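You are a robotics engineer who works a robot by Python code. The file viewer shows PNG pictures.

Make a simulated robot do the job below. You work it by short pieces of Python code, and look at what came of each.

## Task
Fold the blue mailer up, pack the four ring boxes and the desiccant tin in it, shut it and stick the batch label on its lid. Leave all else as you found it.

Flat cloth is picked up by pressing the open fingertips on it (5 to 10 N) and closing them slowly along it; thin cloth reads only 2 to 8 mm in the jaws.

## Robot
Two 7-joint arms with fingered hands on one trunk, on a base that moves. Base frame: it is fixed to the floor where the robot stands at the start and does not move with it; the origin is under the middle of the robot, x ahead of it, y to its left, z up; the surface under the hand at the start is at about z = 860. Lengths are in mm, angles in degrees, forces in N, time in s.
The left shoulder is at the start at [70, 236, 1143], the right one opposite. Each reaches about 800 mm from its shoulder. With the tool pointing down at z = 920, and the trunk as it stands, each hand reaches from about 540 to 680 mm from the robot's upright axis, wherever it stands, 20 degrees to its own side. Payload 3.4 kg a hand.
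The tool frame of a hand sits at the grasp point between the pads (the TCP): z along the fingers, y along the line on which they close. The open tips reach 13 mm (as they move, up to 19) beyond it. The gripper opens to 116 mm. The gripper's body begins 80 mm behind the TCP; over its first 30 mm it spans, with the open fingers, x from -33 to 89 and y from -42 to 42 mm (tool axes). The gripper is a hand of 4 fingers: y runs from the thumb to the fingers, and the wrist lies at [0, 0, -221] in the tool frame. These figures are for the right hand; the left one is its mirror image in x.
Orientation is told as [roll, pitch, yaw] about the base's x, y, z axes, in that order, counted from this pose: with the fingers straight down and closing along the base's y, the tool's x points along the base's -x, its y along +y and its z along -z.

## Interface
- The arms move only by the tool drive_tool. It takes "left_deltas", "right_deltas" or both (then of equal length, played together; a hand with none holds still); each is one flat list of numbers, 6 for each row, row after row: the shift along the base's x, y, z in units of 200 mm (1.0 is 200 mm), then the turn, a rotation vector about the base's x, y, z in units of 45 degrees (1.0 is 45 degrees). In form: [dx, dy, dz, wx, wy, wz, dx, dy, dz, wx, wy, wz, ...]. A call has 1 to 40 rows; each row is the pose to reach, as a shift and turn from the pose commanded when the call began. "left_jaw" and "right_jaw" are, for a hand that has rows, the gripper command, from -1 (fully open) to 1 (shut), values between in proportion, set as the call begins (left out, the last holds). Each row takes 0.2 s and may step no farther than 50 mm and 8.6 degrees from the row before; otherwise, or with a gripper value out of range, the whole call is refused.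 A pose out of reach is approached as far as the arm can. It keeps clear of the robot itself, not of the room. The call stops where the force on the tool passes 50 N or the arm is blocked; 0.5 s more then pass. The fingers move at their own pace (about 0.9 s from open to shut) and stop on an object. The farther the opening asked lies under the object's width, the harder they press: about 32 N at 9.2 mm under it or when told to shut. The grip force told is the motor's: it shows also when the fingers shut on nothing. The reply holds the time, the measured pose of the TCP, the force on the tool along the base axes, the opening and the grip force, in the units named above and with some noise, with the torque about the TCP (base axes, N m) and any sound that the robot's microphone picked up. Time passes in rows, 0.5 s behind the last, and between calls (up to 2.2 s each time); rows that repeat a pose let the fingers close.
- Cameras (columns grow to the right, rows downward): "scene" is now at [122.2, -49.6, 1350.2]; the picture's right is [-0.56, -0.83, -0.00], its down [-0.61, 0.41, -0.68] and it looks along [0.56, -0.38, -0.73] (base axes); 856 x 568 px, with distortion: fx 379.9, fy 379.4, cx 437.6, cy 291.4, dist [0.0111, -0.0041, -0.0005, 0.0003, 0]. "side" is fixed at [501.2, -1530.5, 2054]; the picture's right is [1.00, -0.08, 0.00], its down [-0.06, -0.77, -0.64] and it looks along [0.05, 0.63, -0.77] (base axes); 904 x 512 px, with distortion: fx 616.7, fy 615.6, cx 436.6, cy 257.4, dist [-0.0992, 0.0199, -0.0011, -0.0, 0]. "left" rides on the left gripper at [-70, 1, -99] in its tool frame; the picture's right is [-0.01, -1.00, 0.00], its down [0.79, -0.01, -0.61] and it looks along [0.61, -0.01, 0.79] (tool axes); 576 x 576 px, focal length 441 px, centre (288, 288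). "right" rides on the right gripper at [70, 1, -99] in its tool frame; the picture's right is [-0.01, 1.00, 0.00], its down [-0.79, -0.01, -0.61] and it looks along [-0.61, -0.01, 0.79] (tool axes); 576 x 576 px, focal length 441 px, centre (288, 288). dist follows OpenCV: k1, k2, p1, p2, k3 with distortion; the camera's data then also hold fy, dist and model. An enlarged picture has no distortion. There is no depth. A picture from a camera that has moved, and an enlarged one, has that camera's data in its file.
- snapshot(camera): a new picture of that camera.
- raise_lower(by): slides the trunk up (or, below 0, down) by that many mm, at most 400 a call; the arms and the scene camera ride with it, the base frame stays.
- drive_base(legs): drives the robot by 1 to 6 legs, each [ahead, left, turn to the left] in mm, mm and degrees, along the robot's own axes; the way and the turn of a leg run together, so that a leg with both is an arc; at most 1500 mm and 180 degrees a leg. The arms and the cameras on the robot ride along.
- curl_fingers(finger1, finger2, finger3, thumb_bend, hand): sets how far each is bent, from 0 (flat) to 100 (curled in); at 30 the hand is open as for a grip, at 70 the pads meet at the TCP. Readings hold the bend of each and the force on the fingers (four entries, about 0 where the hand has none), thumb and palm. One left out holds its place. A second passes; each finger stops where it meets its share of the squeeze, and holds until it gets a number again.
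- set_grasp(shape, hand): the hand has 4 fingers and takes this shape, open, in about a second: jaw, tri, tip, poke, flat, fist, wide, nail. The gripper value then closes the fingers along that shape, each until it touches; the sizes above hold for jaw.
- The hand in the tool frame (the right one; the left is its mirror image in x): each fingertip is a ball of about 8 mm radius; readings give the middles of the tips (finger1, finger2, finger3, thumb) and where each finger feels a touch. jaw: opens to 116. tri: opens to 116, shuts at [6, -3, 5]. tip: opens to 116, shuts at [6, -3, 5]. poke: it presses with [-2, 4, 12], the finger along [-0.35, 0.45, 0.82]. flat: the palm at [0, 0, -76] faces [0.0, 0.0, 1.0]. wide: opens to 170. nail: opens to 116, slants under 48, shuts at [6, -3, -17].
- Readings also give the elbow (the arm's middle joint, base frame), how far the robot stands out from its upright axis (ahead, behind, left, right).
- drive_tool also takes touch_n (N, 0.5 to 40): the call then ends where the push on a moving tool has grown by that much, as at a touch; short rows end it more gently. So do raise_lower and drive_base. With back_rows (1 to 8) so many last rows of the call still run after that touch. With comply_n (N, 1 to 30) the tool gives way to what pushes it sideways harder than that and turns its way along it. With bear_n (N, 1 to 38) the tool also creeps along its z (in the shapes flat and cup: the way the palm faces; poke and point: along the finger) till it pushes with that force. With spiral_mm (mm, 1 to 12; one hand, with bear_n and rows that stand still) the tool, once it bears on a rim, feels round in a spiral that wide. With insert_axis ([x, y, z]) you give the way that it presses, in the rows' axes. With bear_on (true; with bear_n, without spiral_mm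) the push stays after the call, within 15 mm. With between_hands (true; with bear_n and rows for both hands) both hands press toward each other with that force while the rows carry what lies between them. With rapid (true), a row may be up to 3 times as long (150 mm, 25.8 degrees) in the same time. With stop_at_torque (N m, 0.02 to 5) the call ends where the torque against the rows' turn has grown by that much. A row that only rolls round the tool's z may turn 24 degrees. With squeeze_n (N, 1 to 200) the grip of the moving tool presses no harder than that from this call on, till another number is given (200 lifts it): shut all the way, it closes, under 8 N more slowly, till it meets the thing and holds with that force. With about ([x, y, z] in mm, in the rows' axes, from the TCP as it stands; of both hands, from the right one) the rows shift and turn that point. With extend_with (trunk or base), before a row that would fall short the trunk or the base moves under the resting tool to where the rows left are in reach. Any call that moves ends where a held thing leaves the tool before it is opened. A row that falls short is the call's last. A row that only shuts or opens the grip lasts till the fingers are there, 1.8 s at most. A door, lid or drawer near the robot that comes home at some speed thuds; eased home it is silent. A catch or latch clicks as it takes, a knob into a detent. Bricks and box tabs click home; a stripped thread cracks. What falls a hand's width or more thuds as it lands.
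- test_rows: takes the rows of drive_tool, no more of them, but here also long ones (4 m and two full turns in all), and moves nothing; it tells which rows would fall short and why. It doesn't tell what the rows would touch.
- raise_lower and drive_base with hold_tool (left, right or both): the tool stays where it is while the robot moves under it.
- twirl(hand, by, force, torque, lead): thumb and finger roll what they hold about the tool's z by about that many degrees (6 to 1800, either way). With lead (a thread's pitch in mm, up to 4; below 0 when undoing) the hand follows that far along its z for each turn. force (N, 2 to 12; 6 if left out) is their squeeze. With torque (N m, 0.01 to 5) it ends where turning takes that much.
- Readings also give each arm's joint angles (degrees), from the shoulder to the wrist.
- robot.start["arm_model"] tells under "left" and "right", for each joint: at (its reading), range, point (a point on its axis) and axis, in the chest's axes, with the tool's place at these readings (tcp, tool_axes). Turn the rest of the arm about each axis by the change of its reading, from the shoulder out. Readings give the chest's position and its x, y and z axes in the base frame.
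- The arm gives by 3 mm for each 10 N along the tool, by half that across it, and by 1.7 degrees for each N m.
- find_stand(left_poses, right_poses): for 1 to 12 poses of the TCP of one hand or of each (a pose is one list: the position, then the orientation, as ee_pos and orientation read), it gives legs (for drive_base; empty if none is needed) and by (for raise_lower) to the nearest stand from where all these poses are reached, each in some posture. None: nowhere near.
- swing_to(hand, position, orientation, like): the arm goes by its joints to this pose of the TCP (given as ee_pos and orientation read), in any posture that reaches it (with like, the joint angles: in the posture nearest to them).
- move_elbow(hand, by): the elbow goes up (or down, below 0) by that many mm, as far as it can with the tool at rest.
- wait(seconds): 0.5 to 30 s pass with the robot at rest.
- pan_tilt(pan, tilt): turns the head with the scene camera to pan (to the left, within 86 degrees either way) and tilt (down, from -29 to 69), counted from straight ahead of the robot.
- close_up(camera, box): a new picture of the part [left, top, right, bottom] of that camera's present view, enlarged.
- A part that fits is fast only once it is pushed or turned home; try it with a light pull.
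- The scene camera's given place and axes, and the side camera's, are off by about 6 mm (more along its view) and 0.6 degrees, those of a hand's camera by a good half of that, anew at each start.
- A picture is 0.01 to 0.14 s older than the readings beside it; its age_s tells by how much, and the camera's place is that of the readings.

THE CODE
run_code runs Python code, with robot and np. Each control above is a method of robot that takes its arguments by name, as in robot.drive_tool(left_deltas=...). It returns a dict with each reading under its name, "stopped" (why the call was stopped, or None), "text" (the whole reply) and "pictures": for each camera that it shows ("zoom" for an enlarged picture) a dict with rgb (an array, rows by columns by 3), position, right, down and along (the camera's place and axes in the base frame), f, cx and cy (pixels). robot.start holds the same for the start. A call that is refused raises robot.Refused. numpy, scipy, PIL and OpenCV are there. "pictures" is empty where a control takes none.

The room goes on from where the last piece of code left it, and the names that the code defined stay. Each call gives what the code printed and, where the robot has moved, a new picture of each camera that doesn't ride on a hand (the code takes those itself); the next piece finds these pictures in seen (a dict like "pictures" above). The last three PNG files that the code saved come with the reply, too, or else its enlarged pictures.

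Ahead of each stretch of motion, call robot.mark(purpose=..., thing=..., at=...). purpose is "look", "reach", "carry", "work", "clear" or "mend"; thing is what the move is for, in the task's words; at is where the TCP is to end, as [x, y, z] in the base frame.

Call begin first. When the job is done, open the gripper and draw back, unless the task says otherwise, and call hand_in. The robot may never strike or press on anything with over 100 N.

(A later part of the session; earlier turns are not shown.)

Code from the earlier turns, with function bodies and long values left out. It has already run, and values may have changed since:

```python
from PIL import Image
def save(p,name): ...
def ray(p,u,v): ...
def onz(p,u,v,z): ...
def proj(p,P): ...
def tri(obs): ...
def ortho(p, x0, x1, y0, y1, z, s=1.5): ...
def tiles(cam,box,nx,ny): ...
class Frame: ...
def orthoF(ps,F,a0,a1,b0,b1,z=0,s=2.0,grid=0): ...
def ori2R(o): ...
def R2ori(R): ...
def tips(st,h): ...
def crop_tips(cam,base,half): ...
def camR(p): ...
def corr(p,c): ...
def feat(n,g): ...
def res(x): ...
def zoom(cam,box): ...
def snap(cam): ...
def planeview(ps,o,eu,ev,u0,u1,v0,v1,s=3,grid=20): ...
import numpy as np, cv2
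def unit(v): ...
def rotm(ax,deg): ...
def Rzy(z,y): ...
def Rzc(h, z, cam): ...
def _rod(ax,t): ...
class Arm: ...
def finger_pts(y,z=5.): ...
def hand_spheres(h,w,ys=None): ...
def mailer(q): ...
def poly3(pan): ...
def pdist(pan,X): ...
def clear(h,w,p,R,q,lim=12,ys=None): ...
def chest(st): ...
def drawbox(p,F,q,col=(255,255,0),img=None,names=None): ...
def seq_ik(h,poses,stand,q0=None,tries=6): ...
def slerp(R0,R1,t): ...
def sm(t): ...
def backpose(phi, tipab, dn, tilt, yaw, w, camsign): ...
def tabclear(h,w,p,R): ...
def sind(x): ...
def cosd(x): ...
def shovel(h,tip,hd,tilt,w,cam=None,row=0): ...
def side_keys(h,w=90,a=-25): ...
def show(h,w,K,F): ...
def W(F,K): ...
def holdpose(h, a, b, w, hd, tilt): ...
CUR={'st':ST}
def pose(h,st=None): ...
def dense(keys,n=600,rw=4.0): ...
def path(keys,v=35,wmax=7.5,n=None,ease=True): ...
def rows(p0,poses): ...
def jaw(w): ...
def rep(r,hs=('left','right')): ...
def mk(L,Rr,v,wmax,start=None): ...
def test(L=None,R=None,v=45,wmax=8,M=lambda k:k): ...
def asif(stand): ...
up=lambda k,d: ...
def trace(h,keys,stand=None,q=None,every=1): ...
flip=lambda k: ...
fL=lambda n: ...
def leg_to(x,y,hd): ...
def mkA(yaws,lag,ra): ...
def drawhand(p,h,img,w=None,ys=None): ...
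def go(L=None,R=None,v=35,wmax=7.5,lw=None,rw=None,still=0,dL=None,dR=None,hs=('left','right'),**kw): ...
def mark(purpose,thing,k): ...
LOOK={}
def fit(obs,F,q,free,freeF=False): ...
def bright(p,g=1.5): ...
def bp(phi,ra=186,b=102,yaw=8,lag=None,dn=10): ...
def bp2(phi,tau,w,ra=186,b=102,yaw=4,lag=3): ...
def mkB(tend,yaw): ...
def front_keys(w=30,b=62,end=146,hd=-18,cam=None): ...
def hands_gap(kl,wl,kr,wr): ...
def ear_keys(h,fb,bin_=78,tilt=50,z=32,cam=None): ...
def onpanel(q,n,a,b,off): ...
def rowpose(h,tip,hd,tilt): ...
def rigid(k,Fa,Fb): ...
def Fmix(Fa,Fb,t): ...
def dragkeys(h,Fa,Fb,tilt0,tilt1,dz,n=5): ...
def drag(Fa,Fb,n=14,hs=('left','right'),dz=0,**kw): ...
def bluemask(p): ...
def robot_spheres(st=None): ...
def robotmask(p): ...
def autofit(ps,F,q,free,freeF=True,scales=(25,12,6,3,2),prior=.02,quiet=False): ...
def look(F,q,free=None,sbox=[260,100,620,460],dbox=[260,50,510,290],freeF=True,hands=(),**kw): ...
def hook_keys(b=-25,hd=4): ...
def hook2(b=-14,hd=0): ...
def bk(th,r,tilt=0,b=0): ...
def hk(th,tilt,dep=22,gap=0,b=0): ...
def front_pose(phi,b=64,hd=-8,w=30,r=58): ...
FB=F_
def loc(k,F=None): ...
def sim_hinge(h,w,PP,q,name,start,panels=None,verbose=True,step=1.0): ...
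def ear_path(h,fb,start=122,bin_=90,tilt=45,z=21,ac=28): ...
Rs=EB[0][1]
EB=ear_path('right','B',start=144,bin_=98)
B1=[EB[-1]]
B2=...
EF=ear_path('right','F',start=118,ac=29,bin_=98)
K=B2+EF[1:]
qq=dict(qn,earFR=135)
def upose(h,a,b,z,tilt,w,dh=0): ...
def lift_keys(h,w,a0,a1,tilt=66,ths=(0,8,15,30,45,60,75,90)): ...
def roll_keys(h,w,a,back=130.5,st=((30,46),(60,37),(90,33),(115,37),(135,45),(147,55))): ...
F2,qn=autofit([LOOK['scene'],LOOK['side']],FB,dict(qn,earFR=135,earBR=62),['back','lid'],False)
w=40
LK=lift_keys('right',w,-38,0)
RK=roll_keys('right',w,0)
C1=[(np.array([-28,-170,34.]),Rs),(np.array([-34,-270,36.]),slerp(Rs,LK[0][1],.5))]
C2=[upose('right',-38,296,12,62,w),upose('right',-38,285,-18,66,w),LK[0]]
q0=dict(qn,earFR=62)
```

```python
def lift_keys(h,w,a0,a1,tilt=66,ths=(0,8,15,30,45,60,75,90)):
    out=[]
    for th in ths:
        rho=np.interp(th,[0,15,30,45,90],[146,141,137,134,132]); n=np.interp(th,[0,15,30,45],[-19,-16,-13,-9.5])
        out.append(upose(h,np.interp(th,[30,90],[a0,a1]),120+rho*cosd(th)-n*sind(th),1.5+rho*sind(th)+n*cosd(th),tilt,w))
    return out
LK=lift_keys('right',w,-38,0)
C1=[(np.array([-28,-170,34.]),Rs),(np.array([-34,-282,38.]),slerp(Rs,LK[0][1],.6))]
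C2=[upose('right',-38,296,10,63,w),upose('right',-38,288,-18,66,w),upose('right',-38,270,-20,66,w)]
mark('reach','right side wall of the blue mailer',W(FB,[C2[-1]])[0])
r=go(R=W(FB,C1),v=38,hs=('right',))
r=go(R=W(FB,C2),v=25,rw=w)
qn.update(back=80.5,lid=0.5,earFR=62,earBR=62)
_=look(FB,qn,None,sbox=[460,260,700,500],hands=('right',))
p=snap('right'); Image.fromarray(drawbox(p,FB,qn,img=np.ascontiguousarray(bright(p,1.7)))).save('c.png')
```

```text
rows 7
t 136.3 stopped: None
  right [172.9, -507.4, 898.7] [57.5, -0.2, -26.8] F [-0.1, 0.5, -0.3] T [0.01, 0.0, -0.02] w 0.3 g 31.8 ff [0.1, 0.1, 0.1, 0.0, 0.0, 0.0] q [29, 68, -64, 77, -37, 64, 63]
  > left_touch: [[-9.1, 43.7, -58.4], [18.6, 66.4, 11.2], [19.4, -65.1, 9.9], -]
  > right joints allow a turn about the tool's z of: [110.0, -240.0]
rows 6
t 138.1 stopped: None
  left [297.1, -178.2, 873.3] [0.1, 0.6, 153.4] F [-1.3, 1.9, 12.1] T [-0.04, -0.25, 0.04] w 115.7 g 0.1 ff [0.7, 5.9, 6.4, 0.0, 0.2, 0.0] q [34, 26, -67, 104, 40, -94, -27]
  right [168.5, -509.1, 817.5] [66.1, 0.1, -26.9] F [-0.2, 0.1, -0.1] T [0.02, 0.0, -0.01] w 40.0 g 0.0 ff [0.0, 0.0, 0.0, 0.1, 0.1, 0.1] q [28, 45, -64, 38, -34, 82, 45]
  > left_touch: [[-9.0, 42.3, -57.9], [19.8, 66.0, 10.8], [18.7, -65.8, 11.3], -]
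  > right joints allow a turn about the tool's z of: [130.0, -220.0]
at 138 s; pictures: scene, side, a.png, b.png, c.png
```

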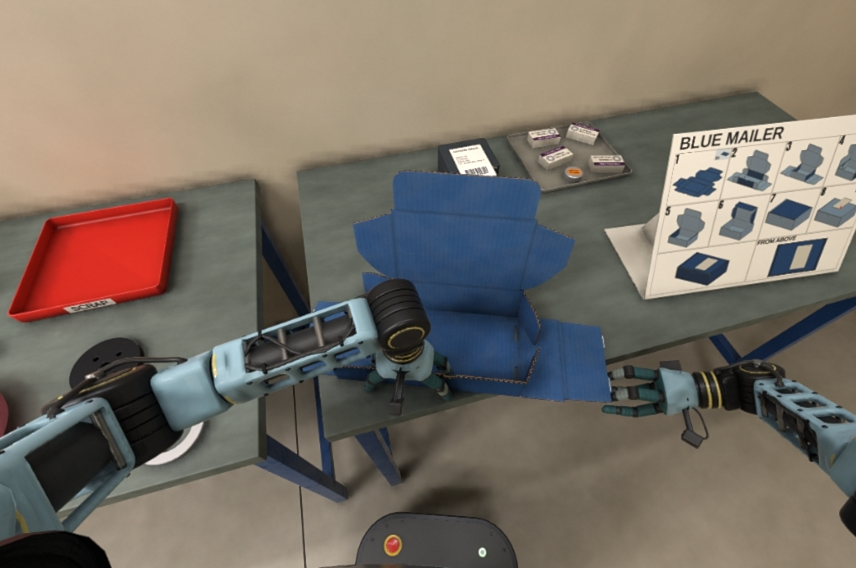

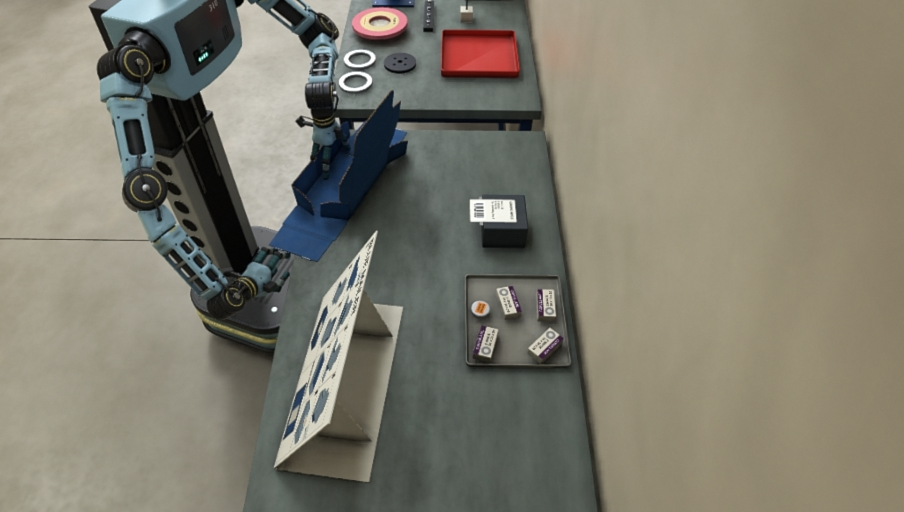

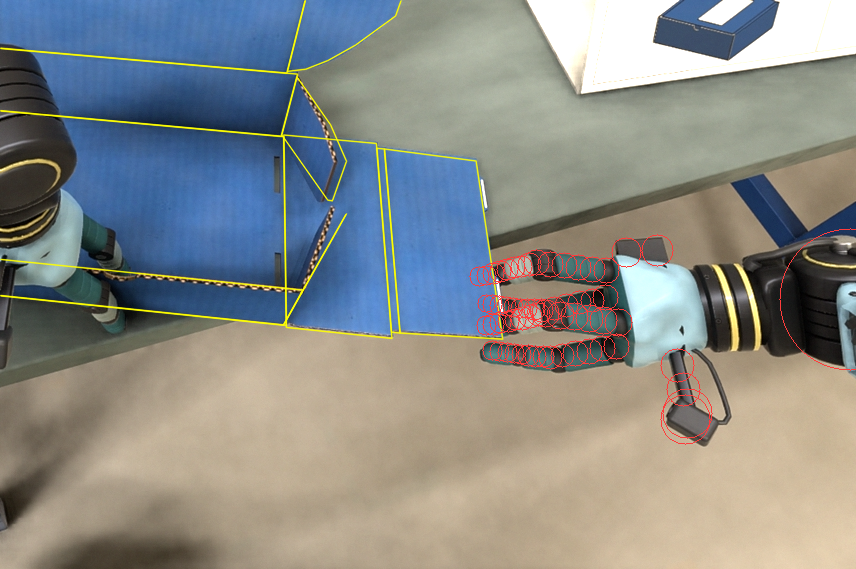

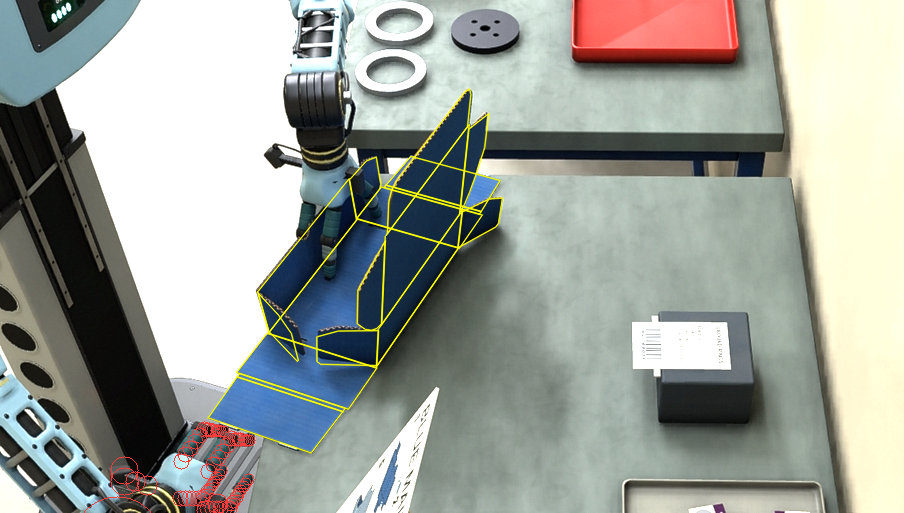

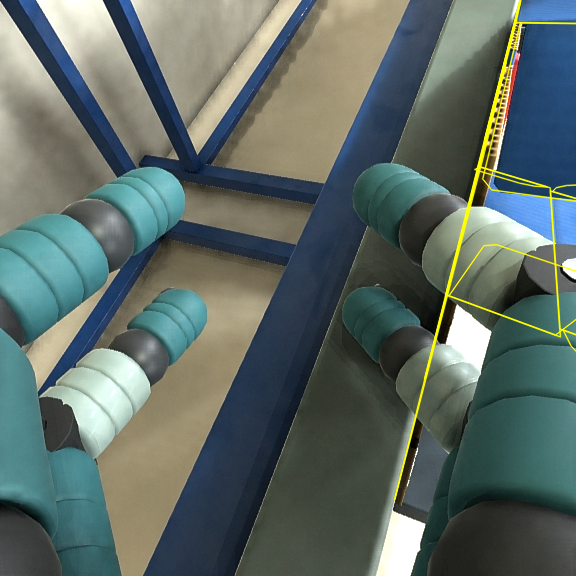

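```python
mark('work','right side wall of the blue mailer',W(FB,[LK[-1]])[0])
r=go(R=W(FB,LK[1:4]),v=16)
qn.update(earFR=70,earBR=69)
qq=dict(qn,outR=24,inR=10)
_=look(FB,qq,None,sbox=[470,270,650,450],dbox=[260,160,380,280])
p=snap('right'); Image.fromarray(drawbox(p,FB,qq,img=np.ascontiguousarray(bright(p,1.7)))).save('c.png')
```

```text
rows 7
t 140.0 stopped: None
  left [296.9, -178.2, 873.1] [0.1, 0.8, 153.3] F [-1.9, 2.4, 11.9] T [-0.12, -0.45, 0.03] w 115.8 g 0.1 ff [2.7, 5.0, 6.8, 0.0, 1.3, 0.0] q [34, 26, -67, 104, 40, -93, -27]
  right [176.5, -485.5, 895.7] [66.0, 0.2, -27.0] F [-0.8, -0.8, -0.8] T [0.06, 0.02, 0.02] w 39.7 g 0.0 ff [1.0, 0.5, 0.0, 0.0, 0.0, 0.0] q [25, 64, -61, 72, -31, 68, 57]
  > left_touch: [[-10.1, 44.4, -56.8], [17.6, 65.7, 11.2], [17.3, -66.2, 9.4], [-10.3, -41.6, -59.3]]
  > right_touch: [[19.2, 41.4, -4.9], [-14.5, 41.9, -8.5], -, -]
  > right joints allow a turn about the tool's z of: [120.0, -240.0]
at 140 s; pictures: scene, side, a.png, b.png, c.png
```

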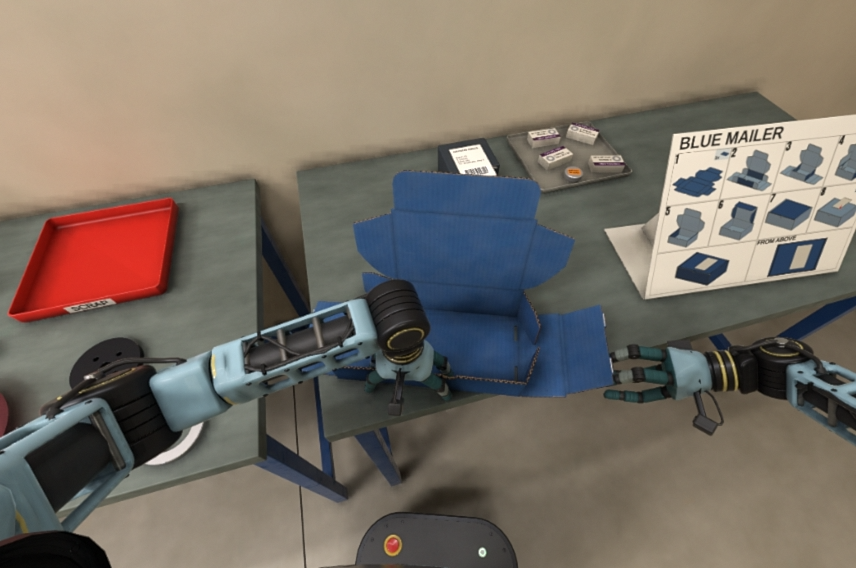

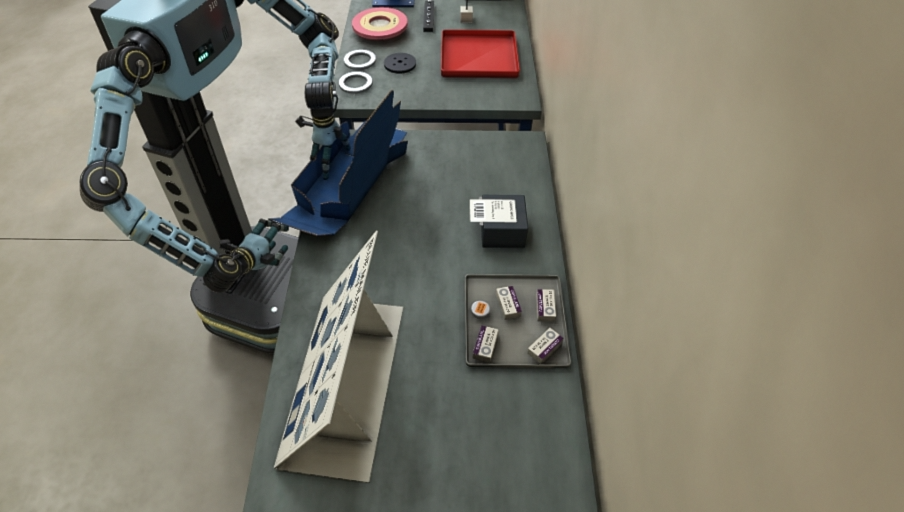

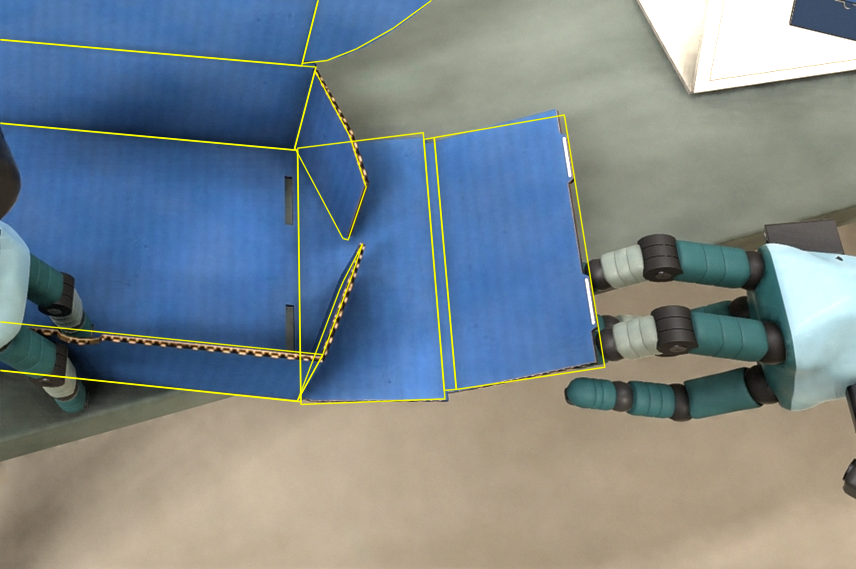

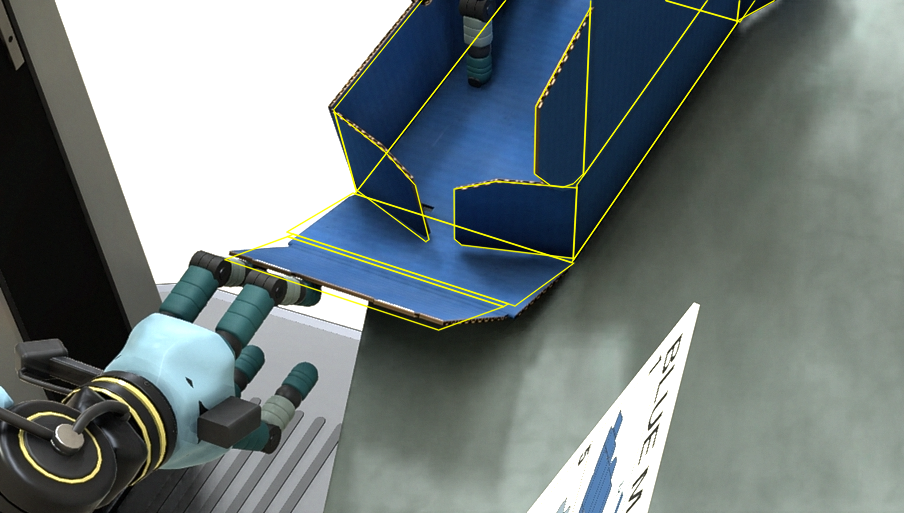

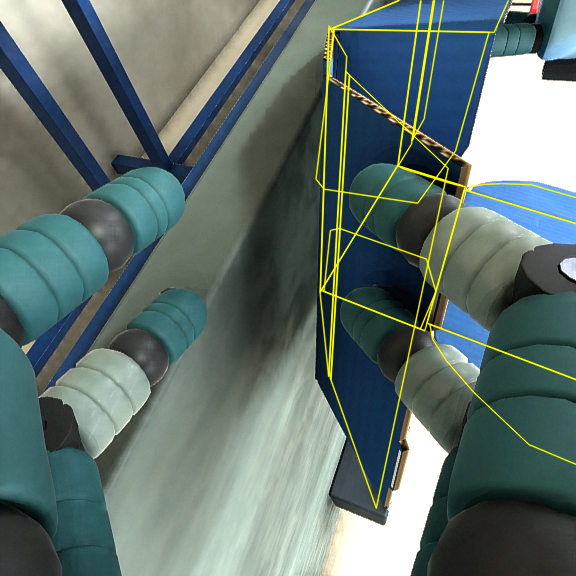

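```python
ps,pd,ph=LOOK['scene'],LOOK['side'],p
obs=[(pd,'outR',(79.5,-194),(514,317)),(pd,'outR',(-79.5,-194),(289,244)),(pd,'inR',(71.7,-271.6),(444,323)),(pd,'inR',(-71.7,-271.6),(231,252)),
(ps,'outR',(-79.5,-194),(447,401)),(ps,'inR',(71.7,-271.6),(557,111)),(ps,'inR',(-71.7,-271.6),(601,363)),
(ps,'earFR',(-133,-191.5),(362,244)),(pd,'earFR',(-133,-191.5),(415,183)),(ps,'front',(-150,-118),(321,360)),(pd,'front',(-150,-118),(331,107)),(ph,'outR',(79.5,-194),(316,378)),(ph,'inR',(71.7,-271.6),(384,518))]
_,q3=fit(obs,FB,qq,['outR','inR','earFR','front'])
_,q3b=fit(obs,FB,qq,['outR','inR','earFR','front'],True)
print(CUR['st']['left_fingertips'],CUR['st']['left_bend'])
print(FB.l(tips(CUR['st'],'left')))
m=mailer(q3); c=poly3(m['earFR']); print(c, pdist(m['outR'],c)-1.5)
```

```text
{'back': 80.5, 'lid': 0.5, 'earBL': -24, 'earBR': 69, 'front': np.float64(87.7), 'earFL': 0, 'earFR': np.float64(70.6), 'outR': np.float64(18.5), 'inR': np.float64(24.2)} [ 330.5 -270.3  860.3] -26.9 err [0.6 2.  1.6 1.9 1.2 0.4 2.  0.4 1.1 1.5 1.  1.2 6.6]
{'back': 80.5, 'lid': 0.5, 'earBL': -24, 'earBR': 69, 'front': np.float64(86.9), 'earFL': 0, 'earFR': np.float64(70.7), 'outR': np.float64(18.7), 'inR': np.float64(24.1)} [ 331.4 -271.3  860.3] -26.9 err [0.8 1.1 0.7 1.2 0.1 0.9 1.6 0.7 1.2 1.8 1.4 0.3 5.6]
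[[-18.8, 65.6, 4.6], [18.8, 66.3, 5.0], [19.6, -66.4, 4.7], [-19.0, -66.2, 4.6]] [30.0, 30.0, 30.0, 30.0]
[[-90.2   1.3   8.1]
 [-52.6   0.7   8.2]
 [-52.1 133.4   8.3]
 [-90.7 133.1   7.8]]
[[ -78.1 -118.     3.5]
 [ -13.1 -141.     6.1]
 [  -9.  -142.5   11.3]
 [ -11.  -142.5   59.2]
 [ -35.5 -134.    70.3]
 [ -80.8 -118.    71.4]] [-0.2 -0.7 -0.9 44.6 57.8 64. ]
at 140 s; pictures: none, as the robot has not moved
```

```python
def tiltk(k,pt,ax,deg):
    Q=rotm(FB.R@np.array(ax,float),deg); c=FB.w(np.array(pt,float)); return c+Q@(k[0]-c),Q@k[1]
def go2(PL=None,PR=None,lw=None,rw=None,**kw):
    """explicit poses, one a row; the shorter list is padded with its last pose"""
    n=max(len(x) for x in (PL,PR) if x); a={}
    for h,P in (('left',PL),('right',PR)):
        if P: a[h+'_deltas']=rows(pose(h),list(P)+[P[-1]]*(n-len(P)))
    if lw is not None: a['left_jaw']=jaw(lw)
    if rw is not None: a['right_jaw']=jaw(rw)
    print('rows',n); return rep(robot.drive_tool(**a,**kw))
kL=pose('left')
PL=[tiltk(kL,(-52.5,67,8),(0,1,0),-d) for d in (1.5,3,3.5)]
PR=path([pose('right')]+W(FB,LK[4:6]),[8,14,16])
r=go2(PL,PR)
qq=dict(qn,outR=48,inR=24,front=84,earFR=80,earBR=78)
_=look(FB,qq,None,sbox=[470,260,650,440],dbox=[260,150,380,270])
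```

```text
rows 8
t 142.2 stopped: None
  left [297.2, -178.1, 873.5] [0.0, 3.9, 153.7] F [0.1, 0.8, 12.9] T [-0.06, -0.14, 0.12] w 116.0 g 0.0 ff [1.8, 4.6, 4.8, 0.1, 1.9, 0.0] q [33, 27, -68, 106, 37, -92, -25]
  right [220.3, -451.9, 950.1] [66.0, 0.0, -27.0] F [-1.5, -0.9, -0.7] T [0.02, -0.03, 0.04] w 40.0 g 0.0 ff [0.8, 0.3, 0.0, 0.0, 0.0, 0.0] q [30, 67, -61, 86, -34, 61, 69]
  > left_touch: [[-18.9, 65.3, 11.6], [18.1, 65.6, 11.1], [18.6, -66.2, 11.5], [-19.0, -67.3, 11.3]]
  > right_touch: [[22.8, 29.8, 14.2], [-14.1, 29.4, 13.5], -, -]
  > left joints allow a turn about the tool's z of: [170.0, -210.0]
  > right joints allow a turn about the tool's z of: [110.0, -250.0]
at 142 s; pictures: scene, side, a.png, b.png
```

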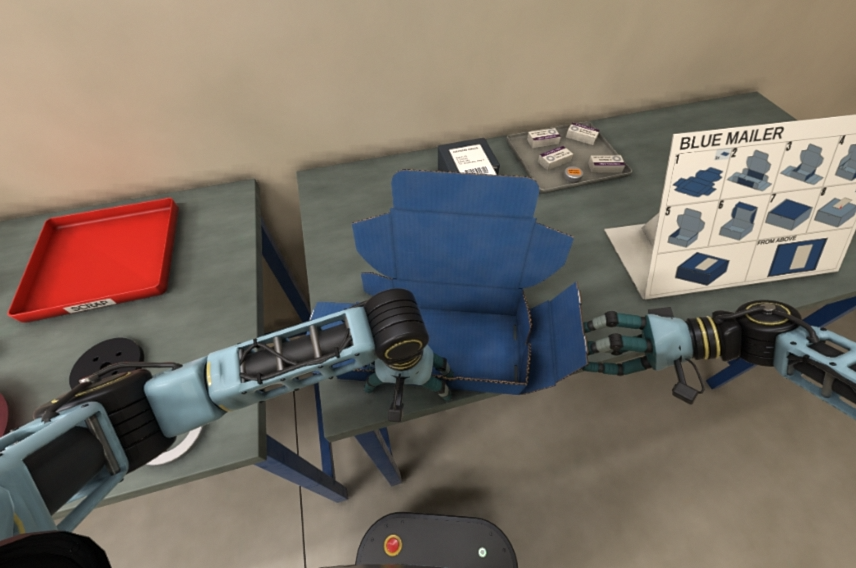

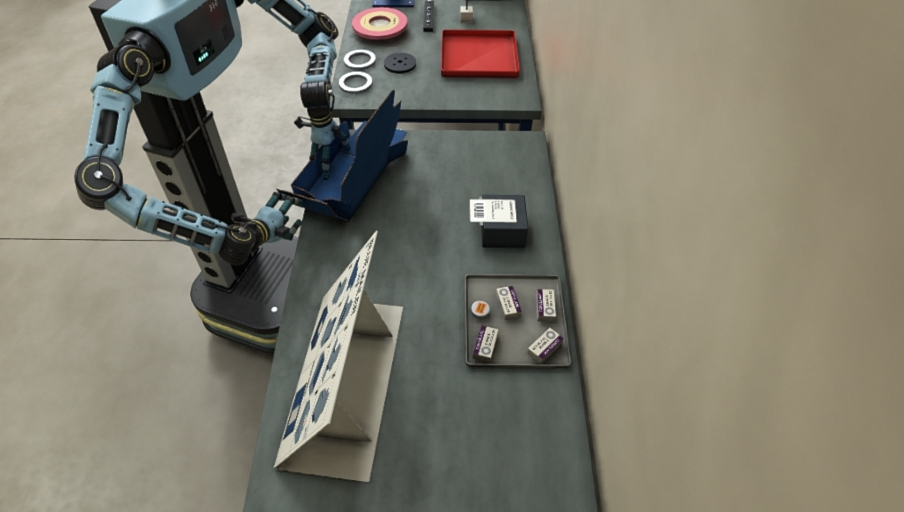

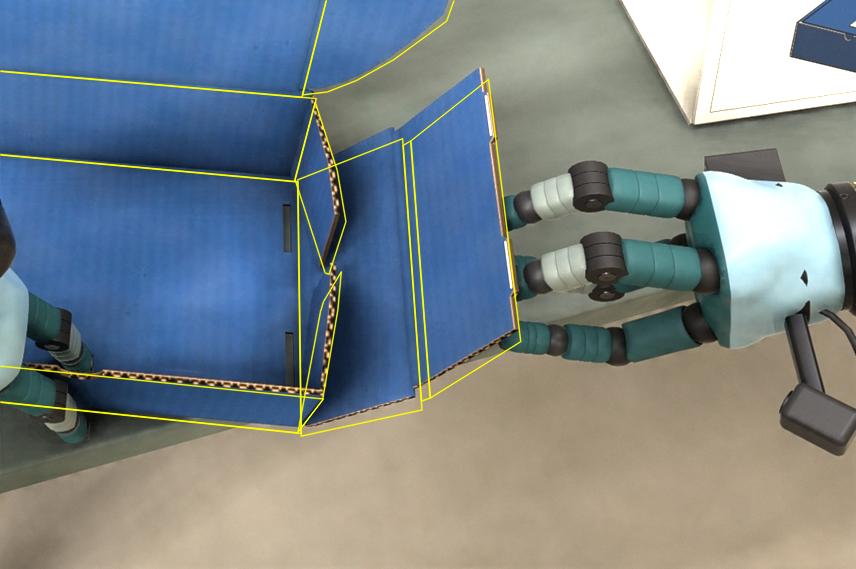

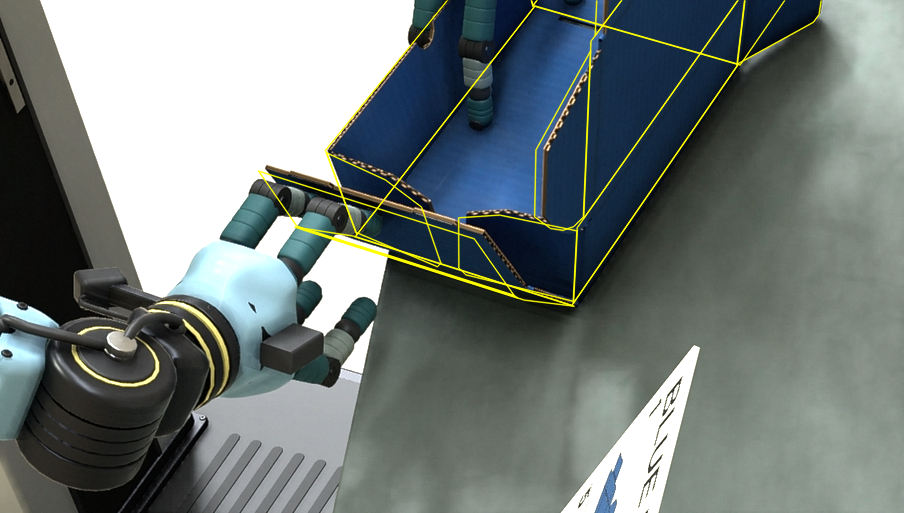

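```python
ps,pd=zoom('scene',[380,230,620,430]),zoom('side',[260,110,420,270])
Image.fromarray(bright(ps,1.8)).save('a.png');Image.fromarray(bright(pd,1.8)).save('b.png')
F4,q4=autofit([zoom('scene',[300,150,640,440]),zoom('side',[250,70,450,270])],FB,dict(qq,outR=52,inR=18),['back','outR','inR','front'],True)
Image.fromarray(drawbox(ps,F4,q4,img=np.ascontiguousarray(bright(ps,1.8)))).save('a.png');Image.fromarray(drawbox(pd,F4,q4,img=np.ascontiguousarray(bright(pd,1.8)))).save('b.png')
ph=snap('right'); Image.fromarray(drawbox(ph,F4,q4,img=np.ascontiguousarray(bright(ph,1.7)))).save('c.png')
```

```text
fit [ 331.  -270.3] -25.8 {'back': 79.7, 'lid': 0.5, 'earBL': -24, 'earBR': 78, 'front': 85.1, 'earFL': 0, 'earFR': 80, 'outR': 52.1, 'inR': 19.5} median 1.1 n 632
at 142 s; pictures: a.png, b.png, c.png
```

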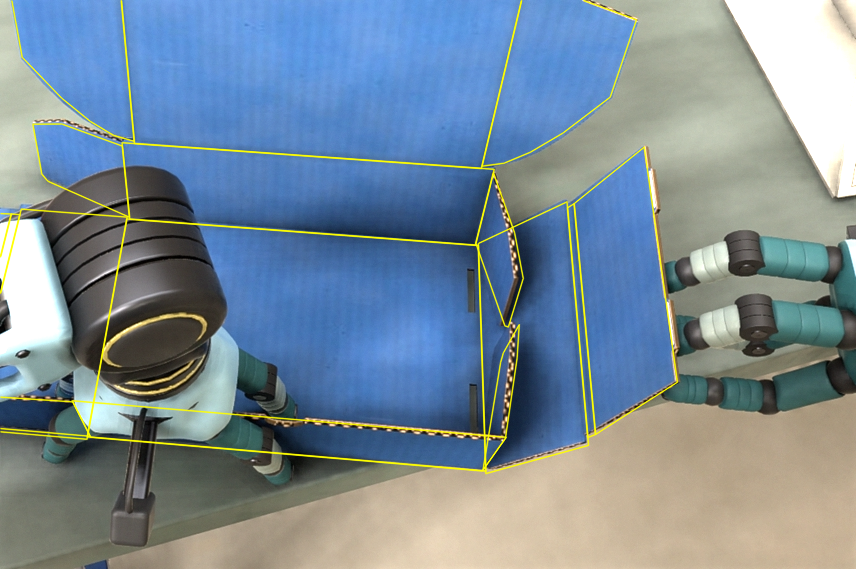

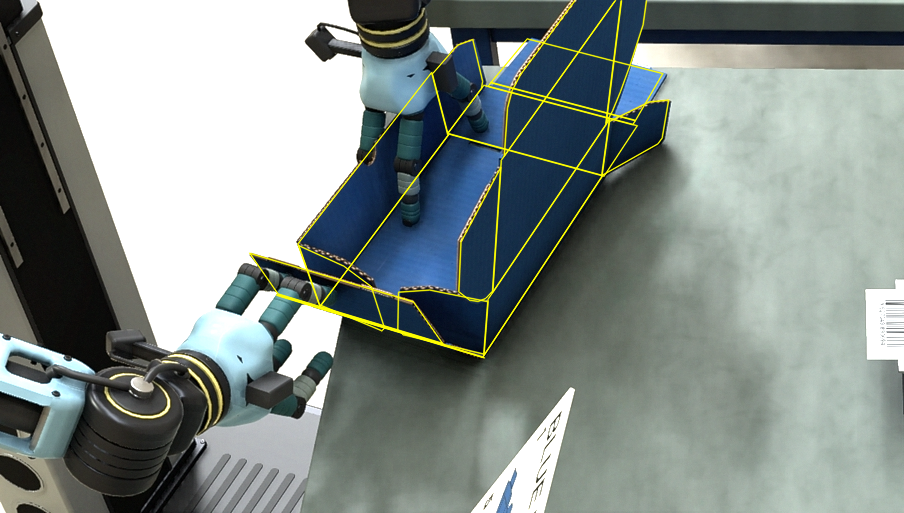

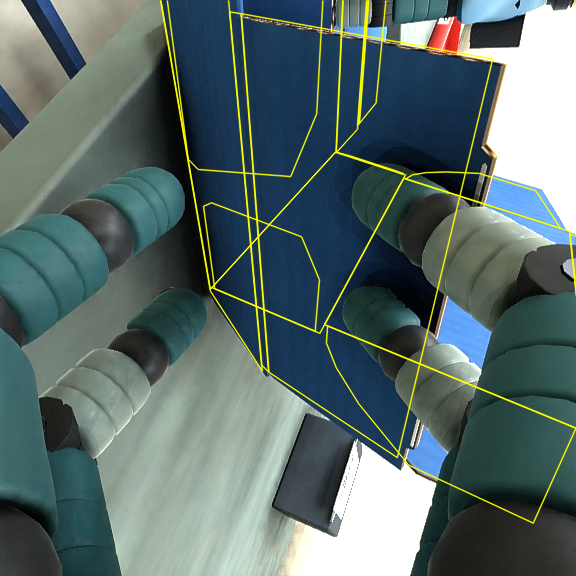

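```python
FB=Frame(332.3,-270.6,-26.2,860.3)
LK=lift_keys('right',w,-38,-12); RK=roll_keys('right',w,-12,back=131.5,st=((30,46),(60,37),(90,33),(115,37),(135,45),(147,54)))
RK[0]=upose('right',-12,103.7,125.9,57,w)
kL=pose('left')
PL=[tiltk(kL,(-54,67,8),(0,1,0),d) for d in (0,1.5,3,3.8)]
PR=path([pose('right')]+W(FB,LK[6:]+RK[:3]),16,wmax=6)
mark('work','right side wall of the blue mailer',PR[-1])
r=go2(PL,PR)
qq=dict(qn,outR=90,inR=90,front=89,earFR=90,earBR=90)
_=look(FB,qq,None,sbox=[450,260,630,440],dbox=[260,130,380,250])
ph=snap('right'); Image.fromarray(drawbox(ph,FB,qq,img=np.ascontiguousarray(bright(ph,1.7)))).save('c.png')
```

```text
30 46 [ -12.  -103.7  125.9] 60.2 lower z 77
60 37 [-12.  -89.7 107.4] 41.7 lower z 70
90 33 [-12.  -82.8  89.2] 29.5 lower z 62
115 37 [-12.  -77.4  71.7] 14.9 lower z 57
135 45 [-12.  -75.9  52.7] 7.0 lower z 46
147 54 [-12.  -76.9  37.1] 12.7 lower z 25
rows 13
t 145.5 stopped: None
  left [297.5, -178.2, 874.0] [-0.2, 0.3, 153.3] F [0.2, -0.4, 9.9] T [0.1, -0.3, 0.11] w 115.4 g 0.1 ff [0.2, 3.3, 7.1, 0.0, 0.6, 0.0] q [34, 26, -67, 104, 41, -94, -27]
  right [272.4, -362.6, 941.3] [29.5, 0.0, -26.1] F [-0.7, -0.3, 2.7] T [0.05, -0.07, 0.04] w 40.5 g 0.1 ff [1.4, 1.6, 0.0, 0.0, 0.0, 0.0] q [59, 56, -84, 108, -92, 54, 137]
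  > left_touch: [-, [19.0, 66.1, 10.2], [20.0, -65.9, 9.8], [-8.7, -41.9, -59.1]]
  > right_touch: [[18.4, 30.2, 13.3], [-19.8, 30.0, 12.7], -, -]
  > left joints allow a turn about the tool's z of: [160.0, -210.0]
  > right joints allow a turn about the tool's z of: [30.0, -300.0]
at 145 s; pictures: scene, side, a.png, b.png, c.png
```

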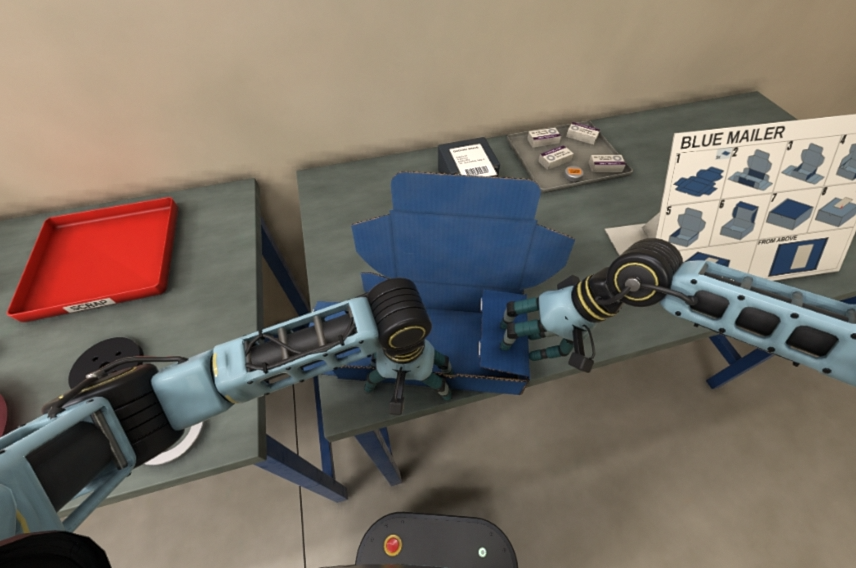

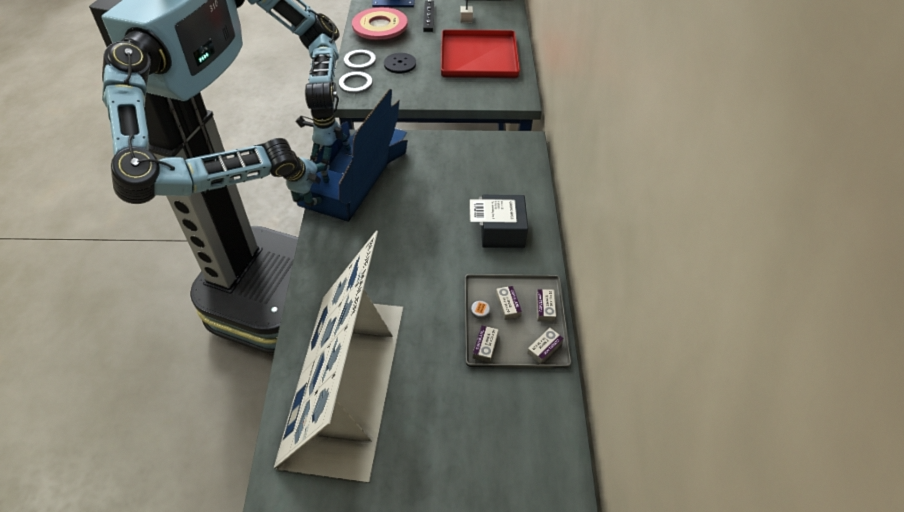

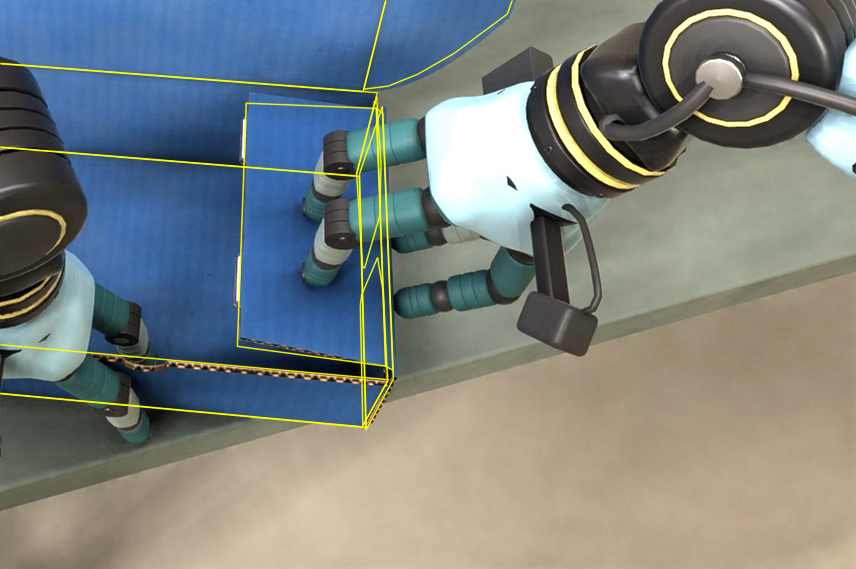

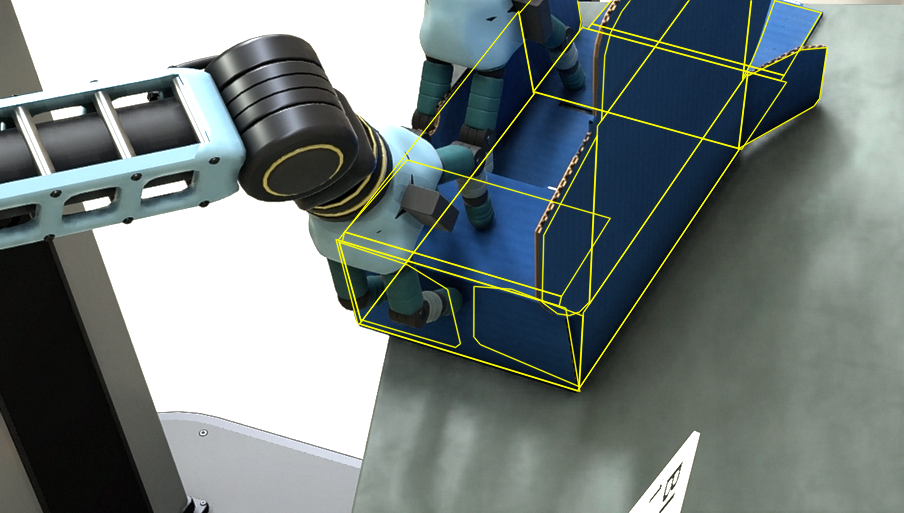

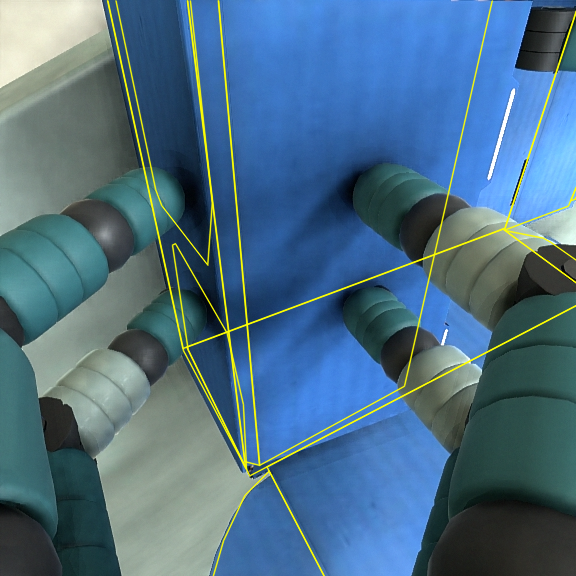

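```python
K=[RK[3],RK[4],upose('right',-12,75.5,31,1,w)]
PR=path([pose('right')]+W(FB,K),12,wmax=5)
mark('work','right inner wall of the blue mailer',PR[-1])
r=go2(None,PR)
qq=dict(qq,inR=148)
_=look(FB,qq,None,sbox=[450,260,630,440],dbox=[260,130,380,250])
ph=snap('right'); Image.fromarray(drawbox(ph,FB,qq,img=np.ascontiguousarray(bright(ph,1.7)))).save('c.png')
print(r['right_fingertips'],r['right_bend']); print(FB.l(tips(r,'right')))
```

```text
rows 8
t 147.7 stopped: None
  left [297.6, -177.9, 874.0] [0.1, 0.4, 153.3] F [-0.4, -0.5, 10.2] T [0.03, -0.28, 0.07] w 115.5 g 0.1 ff [0.1, 4.0, 6.6, 0.0, 0.5, 0.1] q [34, 26, -67, 104, 41, -94, -27]
  right [274.0, -356.8, 897.3] [1.1, 0.1, -25.9] F [1.1, 0.8, 0.3] T [0.04, -0.02, 0.0] w 39.9 g 0.0 ff [1.5, 0.6, 0.1, 0.0, 0.0, 0.0] q [65, 36, -94, 100, -113, 75, 159]
  > left_touch: [-, [18.9, 65.9, 9.3], [19.1, -66.4, 9.7], [-8.5, -41.9, -59.7]]
  > right_touch: [[18.3, 23.0, 9.2], [-18.8, 23.5, 10.0], -, -]
  > right joints allow a turn about the tool's z of: [50.0, -330.0]
[[19.6, 29.3, 4.8], [-19.0, 28.9, 5.4], [-19.7, -28.0, 4.8], [18.9, -27.5, 5.0]] [56.0, 56.0, 56.0, 56.0]
[[ -34.   -73.8   32.8]
 [   4.6  -74.    32.1]
 [   5.6 -130.9   31.6]
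 [ -33.  -130.6   31.5]]
at 148 s; pictures: scene, side, a.png, b.png, c.png
```

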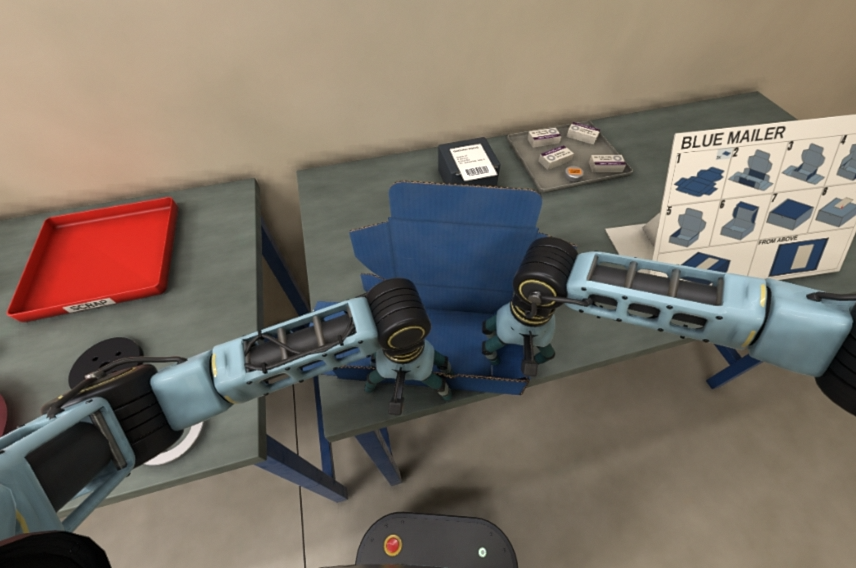

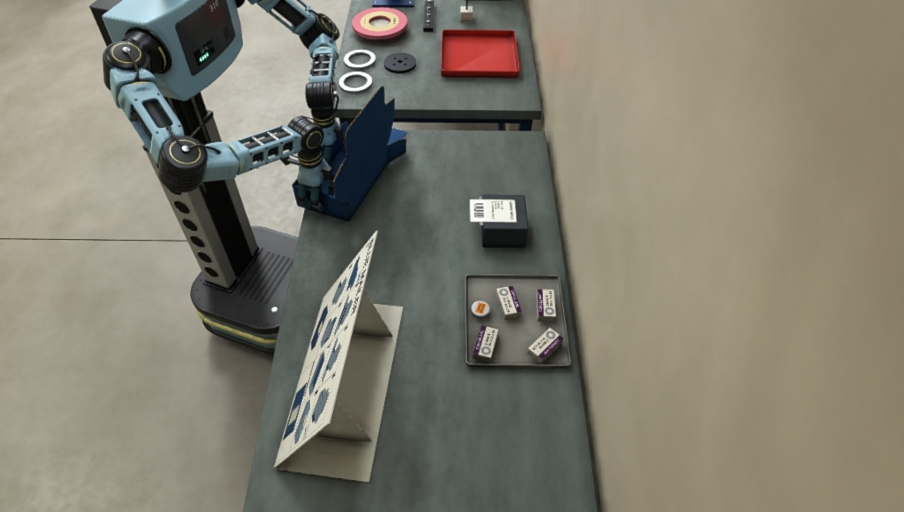

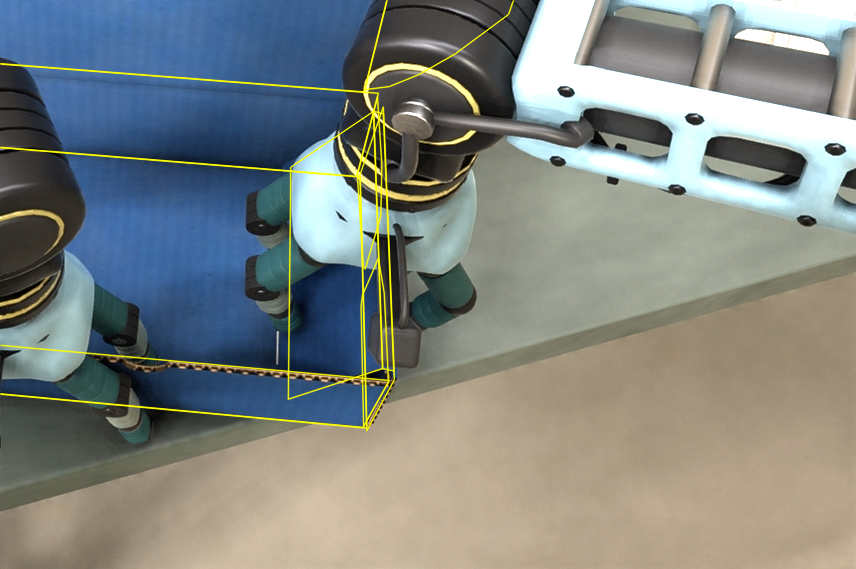

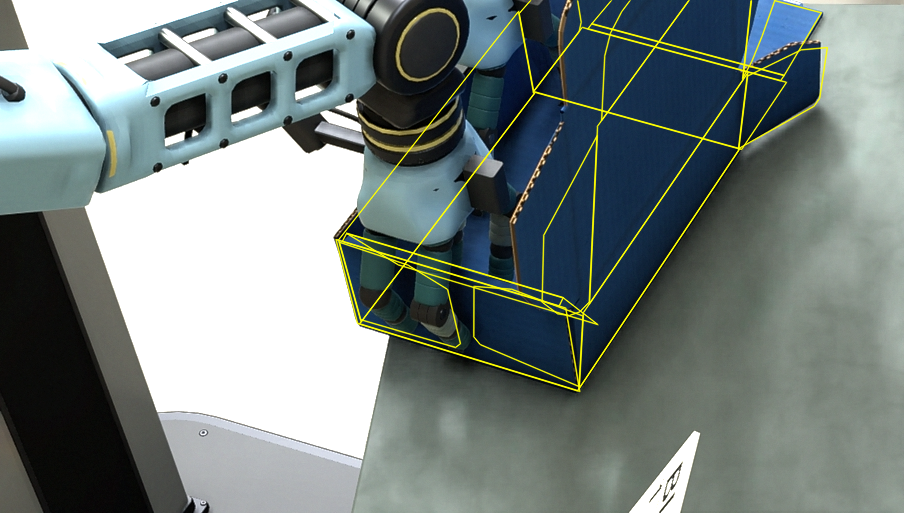

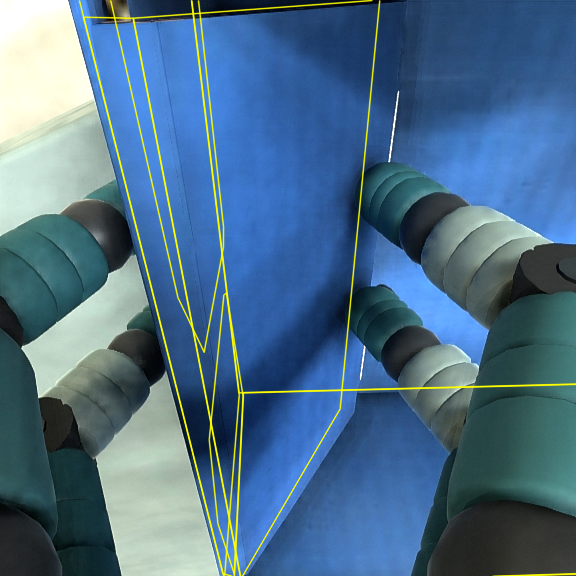

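```python
r=rep(robot.curl_fingers(finger1=82,finger2=82,hand='right'))
print(r['right_fingertips'],r['right_bend']); print(FB.l(tips(r,'right')))
qq=dict(qq,inR=180,back=87)
_=look(FB,qq,None,sbox=[450,260,630,440],dbox=[260,130,380,250])
ph=snap('right'); Image.fromarray(drawbox(ph,FB,qq,img=np.ascontiguousarray(bright(ph,1.7)))).save('c.png')
```

```text
t 148.7 stopped: None
  left [297.9, -178.4, 873.5] [0.0, 0.4, 153.3] F [-0.3, 0.4, 11.3] T [0.02, -0.3, 0.07] w 116.1 g 0.0 ff [0.1, 5.0, 6.4, 0.0, 0.6, 0.0] q [34, 26, -67, 104, 41, -94, -27]
  right [274.1, -356.4, 896.9] [1.0, 0.1, -26.0] F [1.3, 2.5, -0.5] T [0.02, -0.02, -0.02] w 35.3 g 1.4 ff [1.4, 0.8, 0.2, 0.0, 0.0, 0.0] q [65, 36, -94, 100, -113, 75, 159]
  > left_touch: [-, [19.4, 66.3, 10.2], [18.4, -66.1, 11.1], [-8.5, -42.4, -59.0]]
  > right_touch: [[18.6, 16.4, 10.2], [-19.8, 16.1, 9.0], -, -]
[[19.2, 22.6, 6.9], [-19.0, 21.4, 6.6], [-19.7, -28.0, 4.8], [18.9, -27.5, 5.0]] [60.0, 60.0, 56.0, 56.0]
[[ -33.6  -80.    30.1]
 [   4.6  -81.1   30.3]
 [   5.4 -130.5   31.3]
 [ -33.2 -130.2   31.2]]
at 149 s; pictures: scene, side, a.png, b.png, c.png
```

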